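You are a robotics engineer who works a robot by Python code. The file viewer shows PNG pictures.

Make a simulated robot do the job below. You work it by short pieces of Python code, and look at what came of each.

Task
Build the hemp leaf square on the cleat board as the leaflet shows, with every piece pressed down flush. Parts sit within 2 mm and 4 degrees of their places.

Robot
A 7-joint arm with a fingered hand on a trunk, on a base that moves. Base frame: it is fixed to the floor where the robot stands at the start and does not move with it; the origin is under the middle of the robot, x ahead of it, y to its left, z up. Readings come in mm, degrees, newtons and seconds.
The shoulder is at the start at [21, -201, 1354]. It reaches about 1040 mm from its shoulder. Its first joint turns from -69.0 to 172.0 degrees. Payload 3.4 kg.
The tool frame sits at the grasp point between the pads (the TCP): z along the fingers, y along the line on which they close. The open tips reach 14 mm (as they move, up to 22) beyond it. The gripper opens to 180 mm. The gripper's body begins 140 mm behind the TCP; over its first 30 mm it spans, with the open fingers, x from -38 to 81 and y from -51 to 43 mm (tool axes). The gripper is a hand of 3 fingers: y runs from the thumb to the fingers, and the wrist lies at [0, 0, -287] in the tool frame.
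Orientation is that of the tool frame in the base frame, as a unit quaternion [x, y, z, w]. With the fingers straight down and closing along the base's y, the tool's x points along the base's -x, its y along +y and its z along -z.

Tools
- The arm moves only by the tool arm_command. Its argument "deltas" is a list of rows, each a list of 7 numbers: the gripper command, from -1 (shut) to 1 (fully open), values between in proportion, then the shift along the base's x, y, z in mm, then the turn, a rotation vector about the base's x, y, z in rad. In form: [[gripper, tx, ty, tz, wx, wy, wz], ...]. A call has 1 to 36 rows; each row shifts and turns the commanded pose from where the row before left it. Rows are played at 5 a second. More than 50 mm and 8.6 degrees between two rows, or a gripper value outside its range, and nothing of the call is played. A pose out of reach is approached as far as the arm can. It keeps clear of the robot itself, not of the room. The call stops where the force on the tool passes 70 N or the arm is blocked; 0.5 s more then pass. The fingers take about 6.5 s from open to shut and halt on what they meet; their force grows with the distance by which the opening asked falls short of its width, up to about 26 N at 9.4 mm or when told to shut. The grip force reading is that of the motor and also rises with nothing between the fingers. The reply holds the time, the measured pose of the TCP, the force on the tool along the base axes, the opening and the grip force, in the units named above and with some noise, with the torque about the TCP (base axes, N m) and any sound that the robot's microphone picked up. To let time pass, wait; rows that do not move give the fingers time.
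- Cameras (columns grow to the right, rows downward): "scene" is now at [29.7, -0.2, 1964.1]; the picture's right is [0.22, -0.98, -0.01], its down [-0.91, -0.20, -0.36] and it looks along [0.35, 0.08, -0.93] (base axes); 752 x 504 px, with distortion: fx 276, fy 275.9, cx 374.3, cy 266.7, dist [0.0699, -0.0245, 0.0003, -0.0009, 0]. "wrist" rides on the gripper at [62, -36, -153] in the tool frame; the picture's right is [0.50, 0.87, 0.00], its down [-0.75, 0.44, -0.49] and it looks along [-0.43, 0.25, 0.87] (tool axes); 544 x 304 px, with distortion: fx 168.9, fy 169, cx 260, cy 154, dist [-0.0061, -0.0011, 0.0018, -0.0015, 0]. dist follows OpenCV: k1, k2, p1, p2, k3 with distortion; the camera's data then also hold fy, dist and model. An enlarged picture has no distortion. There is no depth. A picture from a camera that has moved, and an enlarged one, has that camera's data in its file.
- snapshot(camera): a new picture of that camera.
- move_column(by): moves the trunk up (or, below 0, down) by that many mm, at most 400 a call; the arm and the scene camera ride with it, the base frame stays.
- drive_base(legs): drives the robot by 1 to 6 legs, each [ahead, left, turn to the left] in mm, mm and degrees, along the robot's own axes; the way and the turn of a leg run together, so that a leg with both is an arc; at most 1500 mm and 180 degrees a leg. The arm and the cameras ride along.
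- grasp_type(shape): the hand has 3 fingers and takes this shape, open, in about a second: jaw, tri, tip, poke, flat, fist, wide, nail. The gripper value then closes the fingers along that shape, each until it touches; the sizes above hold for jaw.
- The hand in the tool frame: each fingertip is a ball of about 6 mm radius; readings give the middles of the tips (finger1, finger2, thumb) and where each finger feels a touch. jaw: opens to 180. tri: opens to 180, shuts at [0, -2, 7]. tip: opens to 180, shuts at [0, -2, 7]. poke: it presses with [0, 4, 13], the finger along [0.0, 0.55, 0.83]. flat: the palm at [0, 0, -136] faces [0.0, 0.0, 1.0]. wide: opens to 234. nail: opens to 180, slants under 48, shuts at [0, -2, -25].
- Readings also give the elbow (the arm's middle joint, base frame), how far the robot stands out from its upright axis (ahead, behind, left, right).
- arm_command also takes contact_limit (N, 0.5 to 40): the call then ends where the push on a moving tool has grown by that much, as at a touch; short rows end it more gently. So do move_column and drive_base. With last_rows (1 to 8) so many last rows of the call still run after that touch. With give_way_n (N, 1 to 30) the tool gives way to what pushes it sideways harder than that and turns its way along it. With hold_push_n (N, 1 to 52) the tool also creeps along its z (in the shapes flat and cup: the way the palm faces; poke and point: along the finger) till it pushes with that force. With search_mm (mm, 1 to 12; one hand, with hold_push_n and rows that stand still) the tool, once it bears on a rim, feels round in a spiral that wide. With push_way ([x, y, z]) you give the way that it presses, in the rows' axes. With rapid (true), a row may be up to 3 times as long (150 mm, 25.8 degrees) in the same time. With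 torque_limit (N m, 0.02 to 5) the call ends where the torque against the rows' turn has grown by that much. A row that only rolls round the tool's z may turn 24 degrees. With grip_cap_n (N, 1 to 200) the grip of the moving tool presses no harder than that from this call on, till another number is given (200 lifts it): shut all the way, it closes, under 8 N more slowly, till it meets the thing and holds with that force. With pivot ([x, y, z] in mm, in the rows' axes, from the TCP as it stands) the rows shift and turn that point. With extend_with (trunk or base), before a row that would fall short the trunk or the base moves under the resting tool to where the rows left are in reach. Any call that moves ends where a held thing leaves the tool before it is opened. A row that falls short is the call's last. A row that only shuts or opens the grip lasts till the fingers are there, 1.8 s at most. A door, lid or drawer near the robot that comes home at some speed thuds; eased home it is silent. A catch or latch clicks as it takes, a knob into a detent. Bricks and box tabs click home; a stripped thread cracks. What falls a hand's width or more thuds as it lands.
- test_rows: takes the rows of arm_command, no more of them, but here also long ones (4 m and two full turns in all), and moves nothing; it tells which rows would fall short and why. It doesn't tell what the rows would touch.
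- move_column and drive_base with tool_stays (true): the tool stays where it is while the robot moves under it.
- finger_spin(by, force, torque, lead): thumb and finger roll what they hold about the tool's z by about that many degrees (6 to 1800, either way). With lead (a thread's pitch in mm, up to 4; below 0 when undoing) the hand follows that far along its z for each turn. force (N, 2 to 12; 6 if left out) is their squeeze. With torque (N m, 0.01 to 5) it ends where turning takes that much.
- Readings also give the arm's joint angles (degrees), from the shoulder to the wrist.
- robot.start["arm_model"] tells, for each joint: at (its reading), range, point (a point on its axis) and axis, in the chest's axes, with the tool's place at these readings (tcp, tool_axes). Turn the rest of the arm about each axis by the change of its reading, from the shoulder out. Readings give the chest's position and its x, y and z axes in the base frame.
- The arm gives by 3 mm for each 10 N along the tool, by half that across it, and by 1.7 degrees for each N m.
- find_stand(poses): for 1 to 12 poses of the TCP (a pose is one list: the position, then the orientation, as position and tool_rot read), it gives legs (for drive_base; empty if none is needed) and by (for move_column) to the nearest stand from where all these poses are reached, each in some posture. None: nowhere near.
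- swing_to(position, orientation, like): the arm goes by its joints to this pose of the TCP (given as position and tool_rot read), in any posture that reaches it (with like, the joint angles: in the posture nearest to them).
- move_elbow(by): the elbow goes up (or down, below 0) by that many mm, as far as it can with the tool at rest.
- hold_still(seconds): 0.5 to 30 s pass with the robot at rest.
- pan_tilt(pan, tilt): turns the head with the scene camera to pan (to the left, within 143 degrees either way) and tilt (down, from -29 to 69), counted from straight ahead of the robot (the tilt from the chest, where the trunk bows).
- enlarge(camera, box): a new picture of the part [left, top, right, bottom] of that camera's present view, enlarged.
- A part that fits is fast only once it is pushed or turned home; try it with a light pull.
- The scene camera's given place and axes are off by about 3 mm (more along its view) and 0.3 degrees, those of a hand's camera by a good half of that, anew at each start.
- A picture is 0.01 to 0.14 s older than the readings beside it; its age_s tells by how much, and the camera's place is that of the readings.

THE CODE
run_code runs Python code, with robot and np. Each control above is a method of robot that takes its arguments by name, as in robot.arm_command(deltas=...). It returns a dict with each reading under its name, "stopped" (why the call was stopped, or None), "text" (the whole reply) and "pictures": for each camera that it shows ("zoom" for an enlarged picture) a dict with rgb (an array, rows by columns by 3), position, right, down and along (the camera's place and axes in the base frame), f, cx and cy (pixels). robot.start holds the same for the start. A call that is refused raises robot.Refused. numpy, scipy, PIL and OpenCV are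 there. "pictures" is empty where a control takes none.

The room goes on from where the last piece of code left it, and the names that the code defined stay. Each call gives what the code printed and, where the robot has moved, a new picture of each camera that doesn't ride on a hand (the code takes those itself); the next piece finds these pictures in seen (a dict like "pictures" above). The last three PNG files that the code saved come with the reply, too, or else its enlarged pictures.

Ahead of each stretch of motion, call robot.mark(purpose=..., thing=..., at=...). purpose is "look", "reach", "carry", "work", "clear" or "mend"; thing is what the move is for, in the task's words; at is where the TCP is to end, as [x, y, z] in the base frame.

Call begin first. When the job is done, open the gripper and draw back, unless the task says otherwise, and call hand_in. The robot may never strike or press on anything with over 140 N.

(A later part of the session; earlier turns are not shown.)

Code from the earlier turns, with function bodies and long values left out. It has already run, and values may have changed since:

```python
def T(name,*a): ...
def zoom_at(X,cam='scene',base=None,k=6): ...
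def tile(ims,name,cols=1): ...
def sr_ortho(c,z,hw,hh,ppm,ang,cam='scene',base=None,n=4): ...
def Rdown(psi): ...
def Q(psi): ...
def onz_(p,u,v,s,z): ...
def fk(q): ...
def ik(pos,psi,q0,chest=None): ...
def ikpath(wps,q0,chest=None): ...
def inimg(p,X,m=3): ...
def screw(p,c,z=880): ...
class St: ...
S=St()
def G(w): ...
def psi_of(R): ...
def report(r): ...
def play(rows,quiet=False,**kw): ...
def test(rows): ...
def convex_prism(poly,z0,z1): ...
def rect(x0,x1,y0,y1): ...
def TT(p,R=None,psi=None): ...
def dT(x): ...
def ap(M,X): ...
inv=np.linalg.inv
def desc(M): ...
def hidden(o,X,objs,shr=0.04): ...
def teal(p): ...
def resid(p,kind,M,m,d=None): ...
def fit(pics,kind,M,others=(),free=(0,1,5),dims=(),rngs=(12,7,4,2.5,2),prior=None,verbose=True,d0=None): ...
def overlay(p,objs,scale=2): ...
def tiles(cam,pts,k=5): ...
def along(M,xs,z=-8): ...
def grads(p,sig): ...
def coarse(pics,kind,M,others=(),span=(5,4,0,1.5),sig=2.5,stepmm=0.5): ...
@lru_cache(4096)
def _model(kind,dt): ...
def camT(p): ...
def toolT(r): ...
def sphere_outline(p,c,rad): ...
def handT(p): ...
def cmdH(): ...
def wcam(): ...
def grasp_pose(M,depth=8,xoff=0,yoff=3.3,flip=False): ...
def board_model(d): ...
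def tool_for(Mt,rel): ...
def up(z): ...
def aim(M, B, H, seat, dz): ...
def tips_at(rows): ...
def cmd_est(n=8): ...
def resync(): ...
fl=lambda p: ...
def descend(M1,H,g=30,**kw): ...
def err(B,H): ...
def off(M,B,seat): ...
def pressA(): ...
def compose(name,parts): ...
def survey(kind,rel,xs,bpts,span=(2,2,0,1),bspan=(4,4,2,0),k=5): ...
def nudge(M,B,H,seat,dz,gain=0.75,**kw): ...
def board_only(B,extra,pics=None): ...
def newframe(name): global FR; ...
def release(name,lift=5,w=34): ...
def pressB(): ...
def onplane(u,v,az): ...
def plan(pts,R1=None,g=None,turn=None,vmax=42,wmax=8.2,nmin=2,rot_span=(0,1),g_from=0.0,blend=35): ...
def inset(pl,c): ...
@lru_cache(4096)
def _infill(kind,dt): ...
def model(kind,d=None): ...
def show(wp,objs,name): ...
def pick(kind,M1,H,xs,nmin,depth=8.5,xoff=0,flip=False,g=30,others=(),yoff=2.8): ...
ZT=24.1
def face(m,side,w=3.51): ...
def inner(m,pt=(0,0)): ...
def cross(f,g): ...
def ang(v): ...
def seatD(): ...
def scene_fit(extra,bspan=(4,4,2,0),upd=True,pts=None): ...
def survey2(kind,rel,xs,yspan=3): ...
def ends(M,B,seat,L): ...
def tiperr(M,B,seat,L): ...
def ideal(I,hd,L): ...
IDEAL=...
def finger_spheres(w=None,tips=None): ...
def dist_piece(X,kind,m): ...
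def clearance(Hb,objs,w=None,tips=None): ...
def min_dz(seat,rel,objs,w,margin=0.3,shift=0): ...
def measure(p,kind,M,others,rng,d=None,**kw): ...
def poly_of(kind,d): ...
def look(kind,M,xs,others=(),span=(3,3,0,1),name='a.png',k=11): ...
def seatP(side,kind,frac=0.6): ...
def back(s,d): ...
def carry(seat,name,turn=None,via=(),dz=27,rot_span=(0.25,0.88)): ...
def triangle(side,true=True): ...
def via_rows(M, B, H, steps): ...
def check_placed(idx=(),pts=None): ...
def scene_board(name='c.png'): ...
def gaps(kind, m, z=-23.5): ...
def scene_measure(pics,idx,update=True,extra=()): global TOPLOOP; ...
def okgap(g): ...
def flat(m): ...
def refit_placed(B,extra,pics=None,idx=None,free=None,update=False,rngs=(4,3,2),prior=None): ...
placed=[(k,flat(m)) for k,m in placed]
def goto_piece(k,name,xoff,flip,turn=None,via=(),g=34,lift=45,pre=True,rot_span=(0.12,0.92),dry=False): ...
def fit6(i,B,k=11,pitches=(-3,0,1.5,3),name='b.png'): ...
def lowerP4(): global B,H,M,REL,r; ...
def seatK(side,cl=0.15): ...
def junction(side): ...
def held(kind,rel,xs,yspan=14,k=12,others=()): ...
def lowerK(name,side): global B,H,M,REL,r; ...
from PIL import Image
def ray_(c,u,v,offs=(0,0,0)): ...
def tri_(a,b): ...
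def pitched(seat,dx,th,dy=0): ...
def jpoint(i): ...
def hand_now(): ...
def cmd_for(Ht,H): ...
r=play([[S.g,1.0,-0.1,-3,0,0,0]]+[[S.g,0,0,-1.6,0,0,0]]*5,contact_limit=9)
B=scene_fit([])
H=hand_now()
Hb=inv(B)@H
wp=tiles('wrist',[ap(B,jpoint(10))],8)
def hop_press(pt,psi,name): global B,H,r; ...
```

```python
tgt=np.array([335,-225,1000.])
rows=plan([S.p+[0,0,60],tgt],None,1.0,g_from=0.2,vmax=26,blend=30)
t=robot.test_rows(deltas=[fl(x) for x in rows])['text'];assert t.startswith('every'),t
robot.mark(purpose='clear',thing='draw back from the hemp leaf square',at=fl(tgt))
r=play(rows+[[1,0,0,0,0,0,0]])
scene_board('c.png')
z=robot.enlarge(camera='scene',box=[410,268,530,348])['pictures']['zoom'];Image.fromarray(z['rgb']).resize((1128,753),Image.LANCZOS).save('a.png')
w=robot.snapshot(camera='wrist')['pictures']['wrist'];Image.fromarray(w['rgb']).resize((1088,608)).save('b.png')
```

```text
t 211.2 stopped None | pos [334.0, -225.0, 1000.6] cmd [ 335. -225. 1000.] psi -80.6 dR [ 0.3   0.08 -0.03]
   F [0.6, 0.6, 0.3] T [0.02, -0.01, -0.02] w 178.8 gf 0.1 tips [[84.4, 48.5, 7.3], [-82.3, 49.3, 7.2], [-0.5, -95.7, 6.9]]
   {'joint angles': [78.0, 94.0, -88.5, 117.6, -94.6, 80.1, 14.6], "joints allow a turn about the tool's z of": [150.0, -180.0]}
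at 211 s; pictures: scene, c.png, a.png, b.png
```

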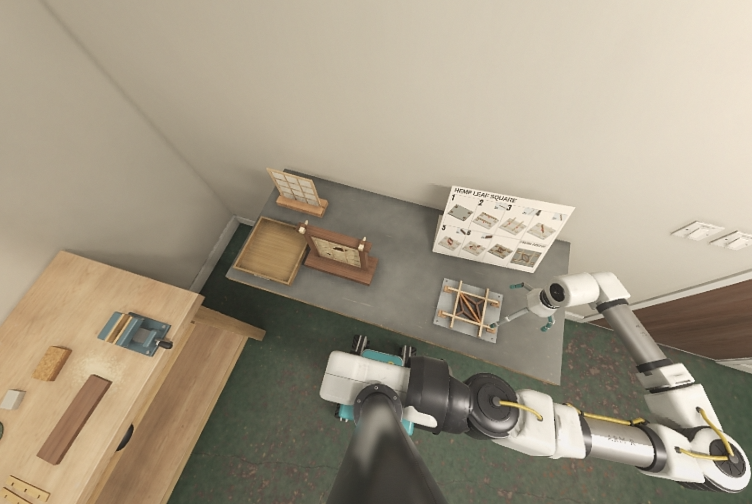

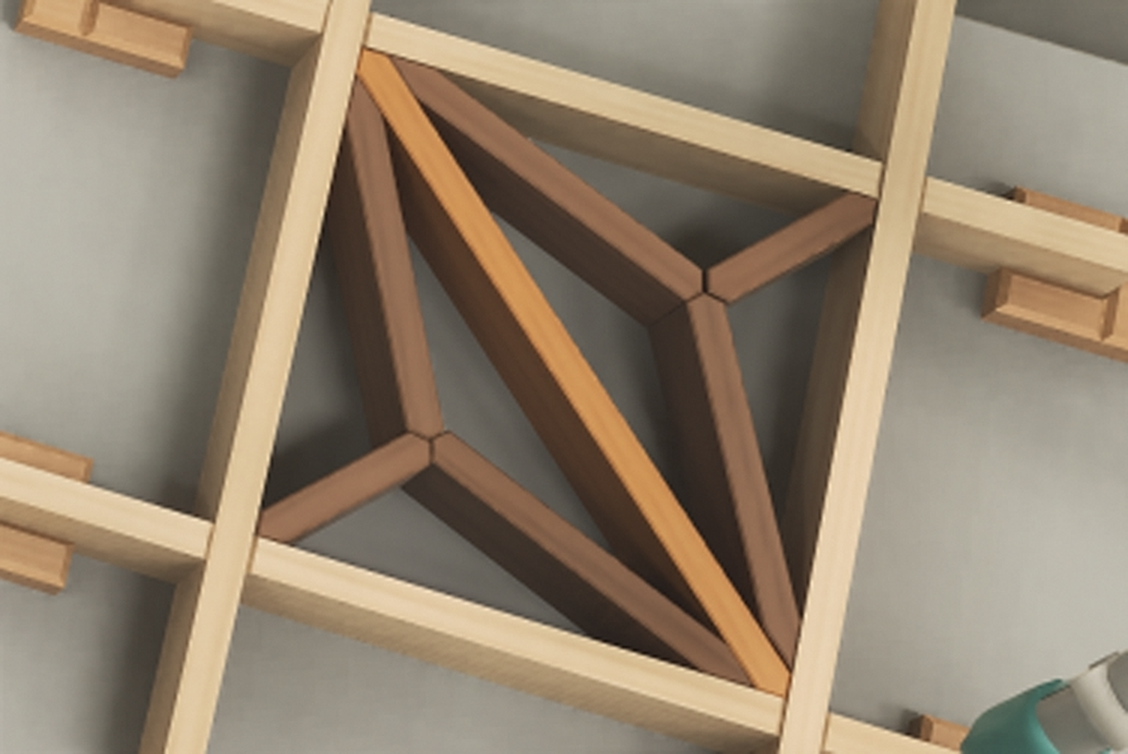

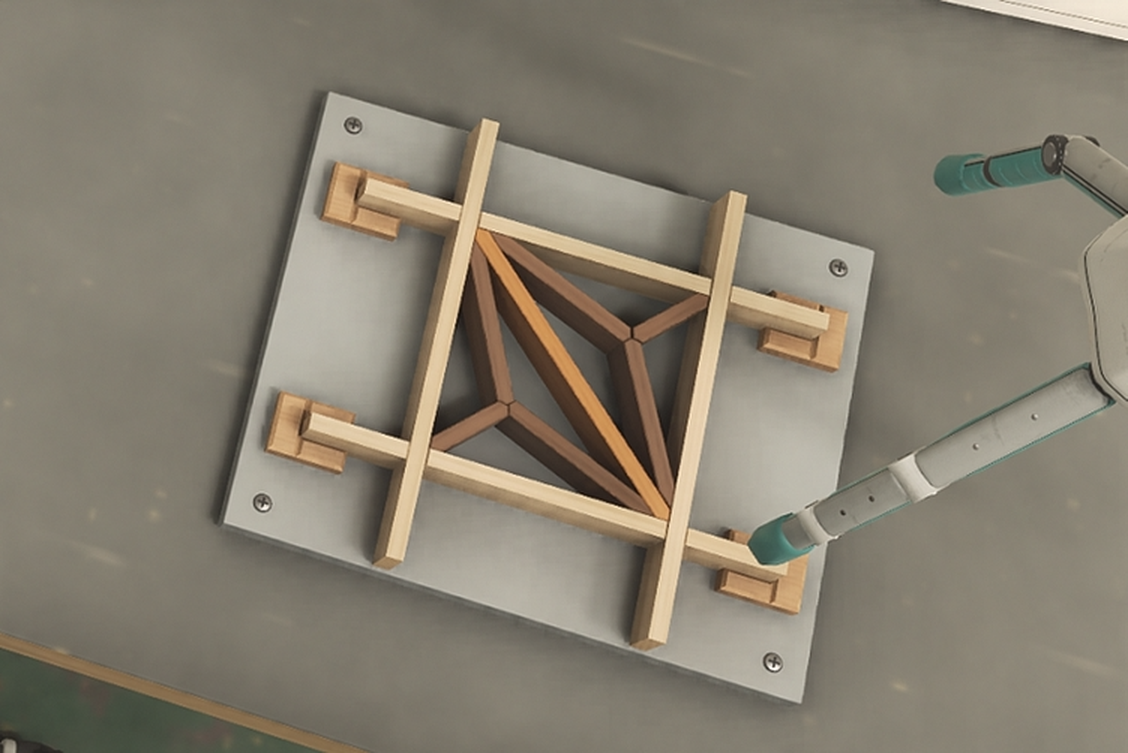

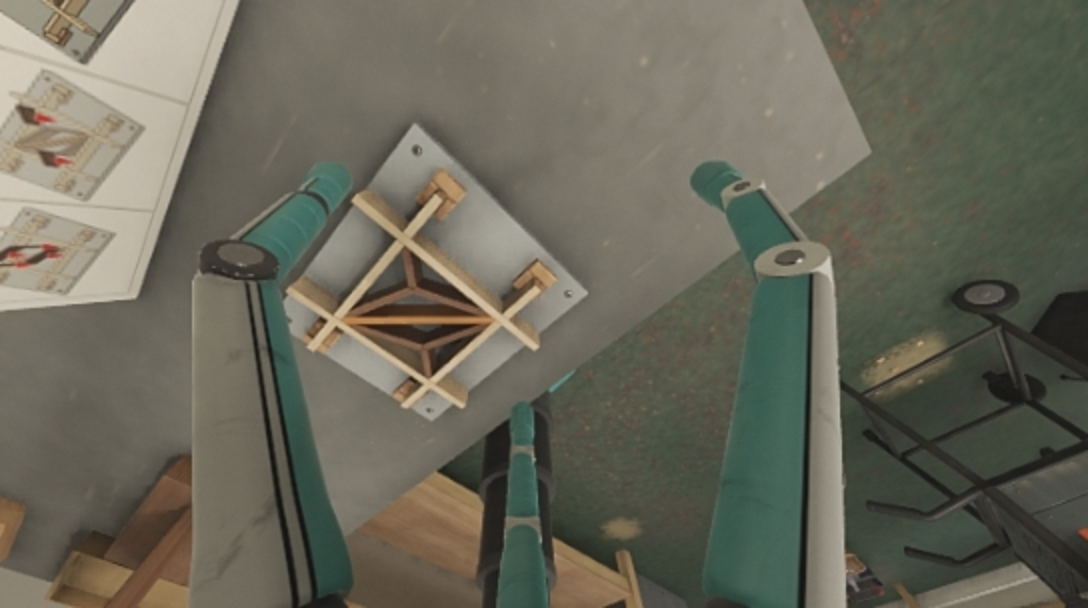

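```python
names=['A0','A1','B0','B1','D','P3','P2','P1','P4','KNL','KFR']
for i in range(4,11): placed[i]=(placed[i][0],TT([0,0.4,0],psi=0)@IDEAL[names[i]])
B=scene_fit([])
wp=scene_fit.wp
zs=[robot.enlarge(camera='scene',box=[410,268,530,348])['pictures']['zoom'] for _ in range(2)]
Bs=scene_measure(zs,[],update=False)
Tx=B@inv(Bs)
zz=[]
for z in zs:
    q=dict(z);q['position']=ap(Tx,np.array(z['position'],float))
    for k in('right','down','along'): q[k]=Tx[:3,:3]@np.array(z[k])
    zz.append(q)
nom=[TT([-52.7,0,ZT],psi=-90),TT([52.7,0,ZT],psi=-90),TT([0,-52.7,ZT],psi=0),TT([0,52.7,ZT],psi=0)]+[IDEAL[n] for n in names[4:]]
wq=tiles('wrist',[ap(B,[0,0,20]),ap(B,[40,40,20]),ap(B,[-40,-40,20]),ap(B,[40,-40,20]),ap(B,[-40,40,20])],5)
for i,(k,m) in enumerate(placed):
    o=[(kk,B@mm) for j,(kk,mm) in enumerate(placed) if j!=i]+[('board',B)]
    Mx=fit(wq+zz,k,B@TT([m[0,3],m[1,3],m[2,3]],psi=psi_of(m)),o,free=range(6),rngs=(3,2.5,2),prior=[.1]*6,verbose=False)
    e=inv(nom[i])@inv(B)@Mx;print(names[i],desc(e),'| dist %.2f'%np.linalg.norm(e[:3,3]))
v=tiles('wrist',[ap(B,[0,0,20])],5)[0];Image.fromarray(v['rgb']).resize((1360,767),Image.LANCZOS).save('b.png')
```

```text
board [ 350.11 -101.82  872.93] yaw -5.36 pitch -0.11 roll -0.09 {} n 548 med 0.20 inl 0.98 sd [0.01 0.03 0.04 0.02 0.03 0.01]
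0A -53.02 0.30 -89.99 n221 | 1A 52.72 0.33 -90.02 n138 | 2B -0.21 -52.60 0.00 n486 | 3B -0.20 53.27 0.01 n292 | 4D -0.23 0.62 -135.06 n61 | 5PR 11.06 36.26 22.16 n41 | 6PL -35.45 -10.70 -112.90 n34 | 7PL 35.33 12.27 66.94 n52 | 8PR -10.97 -34.72 -156.39 n51 | 9K -35.48 35.40 134.94 n21 | 10K 35.50 -35.05 -44.71 n35
S52 [ 348.34 -107.31  872.45] yaw -5.34 pitch 0.00 roll 0.00 {} n 512 med 0.11 inl 0.98 sd [0.08 0.07 0.26 0.02]
A0 [-0.34 -0.29  0.03] yaw 0.00 pitch 0.01 roll -0.25 | dist 0.45
A1 [-0.38  0.03 -0.08] yaw -0.02 pitch -0.11 roll 0.20 | dist 0.39
B0 [-0.18  0.09  0.03] yaw 0.00 pitch -0.02 roll 0.14 | dist 0.20
B1 [-0.22  0.59 -0.03] yaw -0.01 pitch -0.01 roll -0.01 | dist 0.63
D [0.16 0.48 0.07] yaw -0.08 pitch 0.14 roll -2.70 | dist 0.51
P3 [-0.05  0.74  0.3 ] yaw -0.21 pitch -0.50 roll -0.12 | dist 0.80
P2 [-0.41 -0.05  0.23] yaw -0.69 pitch -0.22 roll -0.27 | dist 0.48
P1 [0.97 0.25 0.24] yaw -0.68 pitch -0.17 roll 0.76 | dist 1.03
P4 [-0.76 -1.34  0.2 ] yaw 1.24 pitch -0.60 roll 1.99 | dist 1.56
KNL [0.92 0.49 0.56] yaw -0.77 pitch 2.09 roll -0.69 | dist 1.18
KFR [ 0.46 -0.12 -0.09] yaw 1.42 pitch 1.25 roll 1.56 | dist 0.49
at 211 s; pictures: c.png, b.png
```

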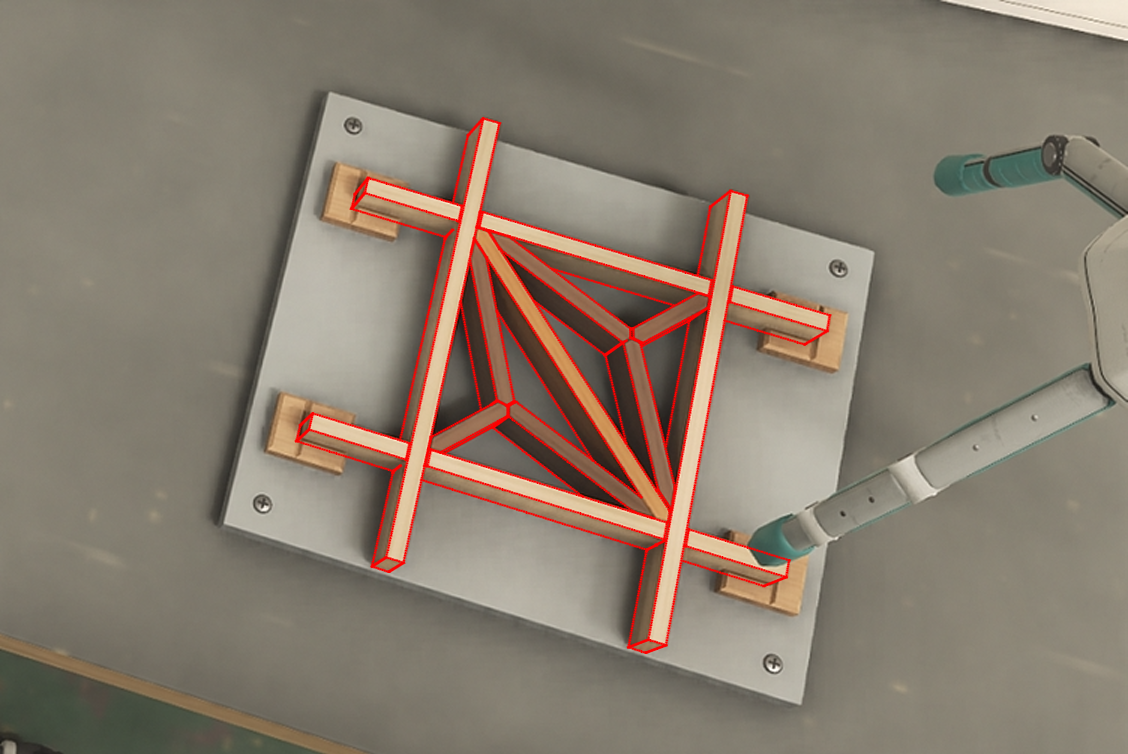

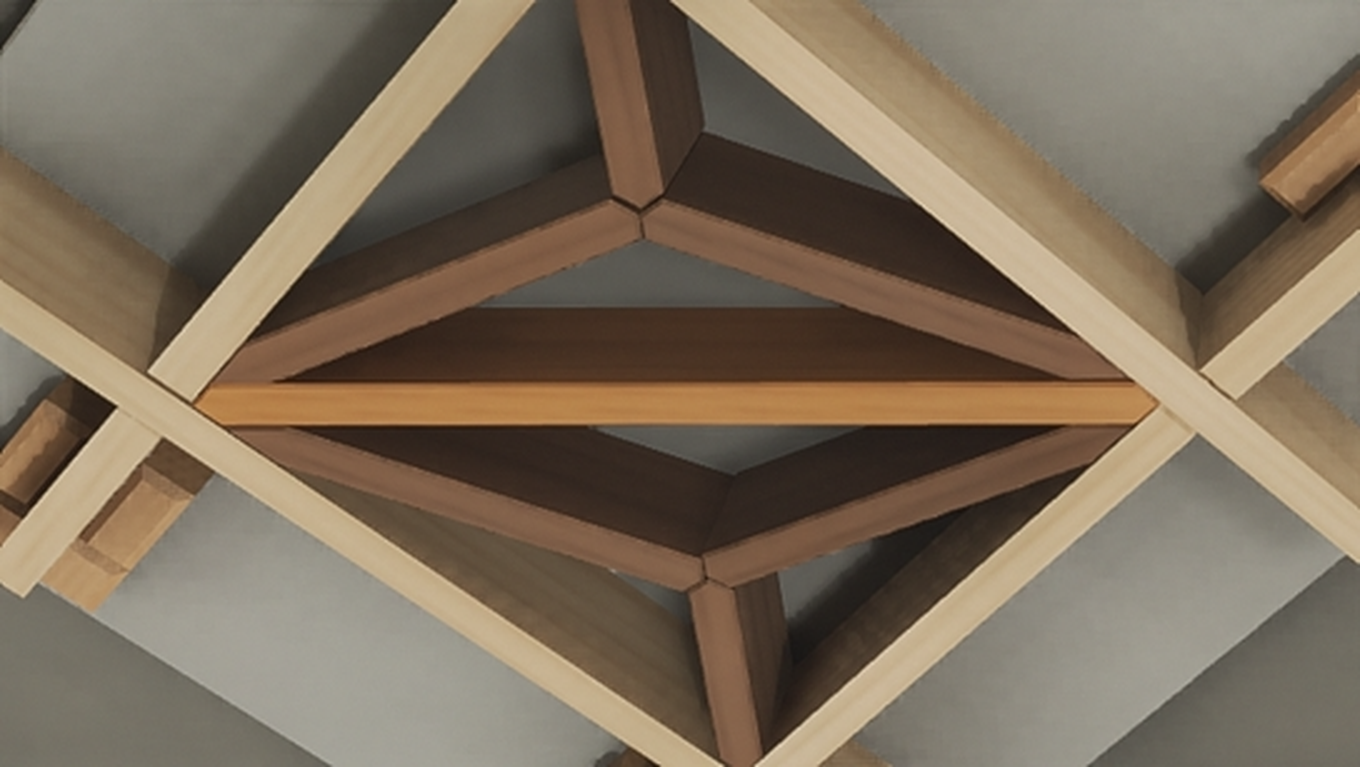

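```python
wq=tiles('wrist',[ap(B,[0,0,12]),ap(B,[22,-22,18]),ap(B,[45,45,20]),ap(B,[-45,-45,20]),ap(B,[-35,35,22]),ap(B,[45,-45,20])],12)
show(wq,[(k,B@TT([m[0,3],m[1,3],ZT],psi=psi_of(m))) for k,m in placed[4:5]],'a.png')
for i in (4,8,9,10):
    k,m=placed[i];o=[(kk,B@mm) for j,(kk,mm) in enumerate(placed) if j!=i]+[('board',B)]
    Mx=fit(wq,k,B@TT([m[0,3],m[1,3],ZT],psi=psi_of(m)),o,free=(0,1,3,5),rngs=(4,3,2),prior=[.1]*6,verbose=False)
    print(names[i],desc(inv(nom[i])@inv(B)@Mx))
```

```text
D [ 0.12 -0.69  0.  ] yaw -0.03 pitch -0.00 roll -0.00
P4 [-0.37 -0.75  0.  ] yaw 0.87 pitch -0.00 roll -0.05
KNL [0.04 0.22 0.  ] yaw 0.20 pitch 0.00 roll -0.06
KFR [-0.48  0.19 -0.  ] yaw 0.59 pitch -0.00 roll 0.11
at 211 s; pictures: a.png
```

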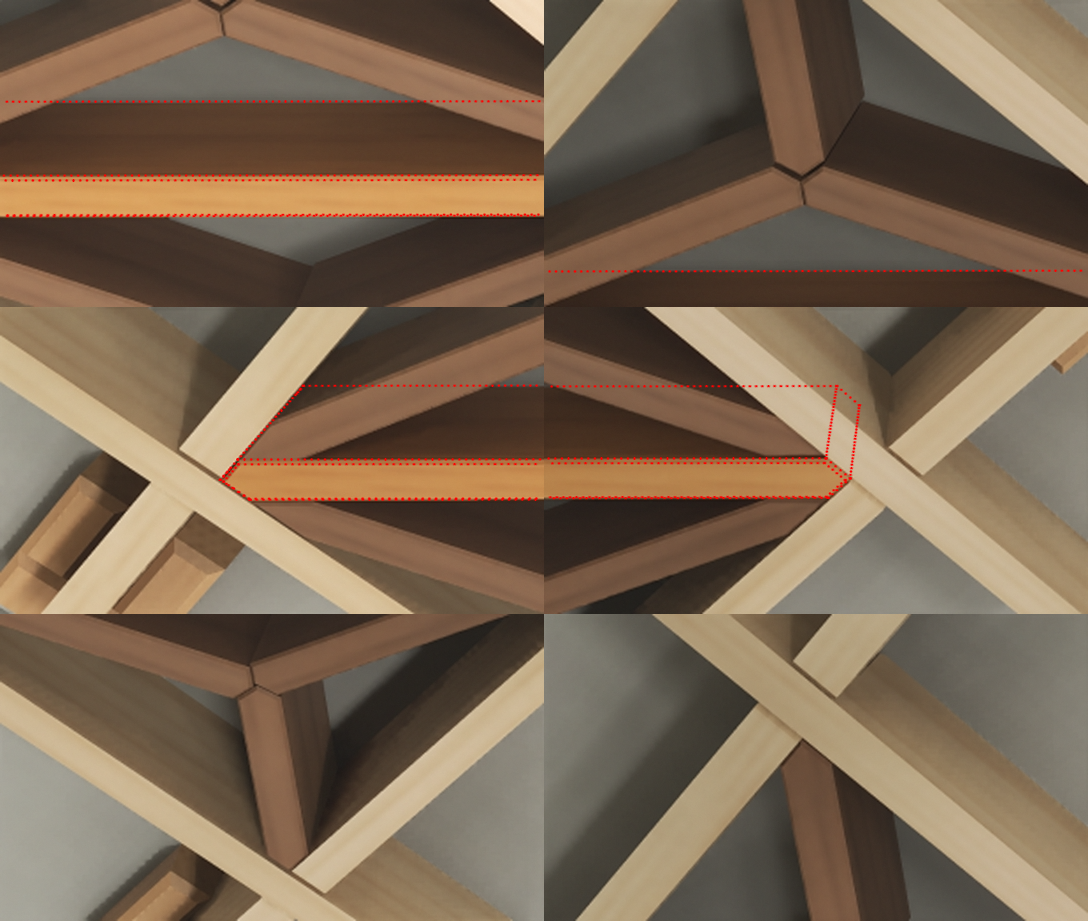

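Request:
hand_in()

```text
Handed in.
```

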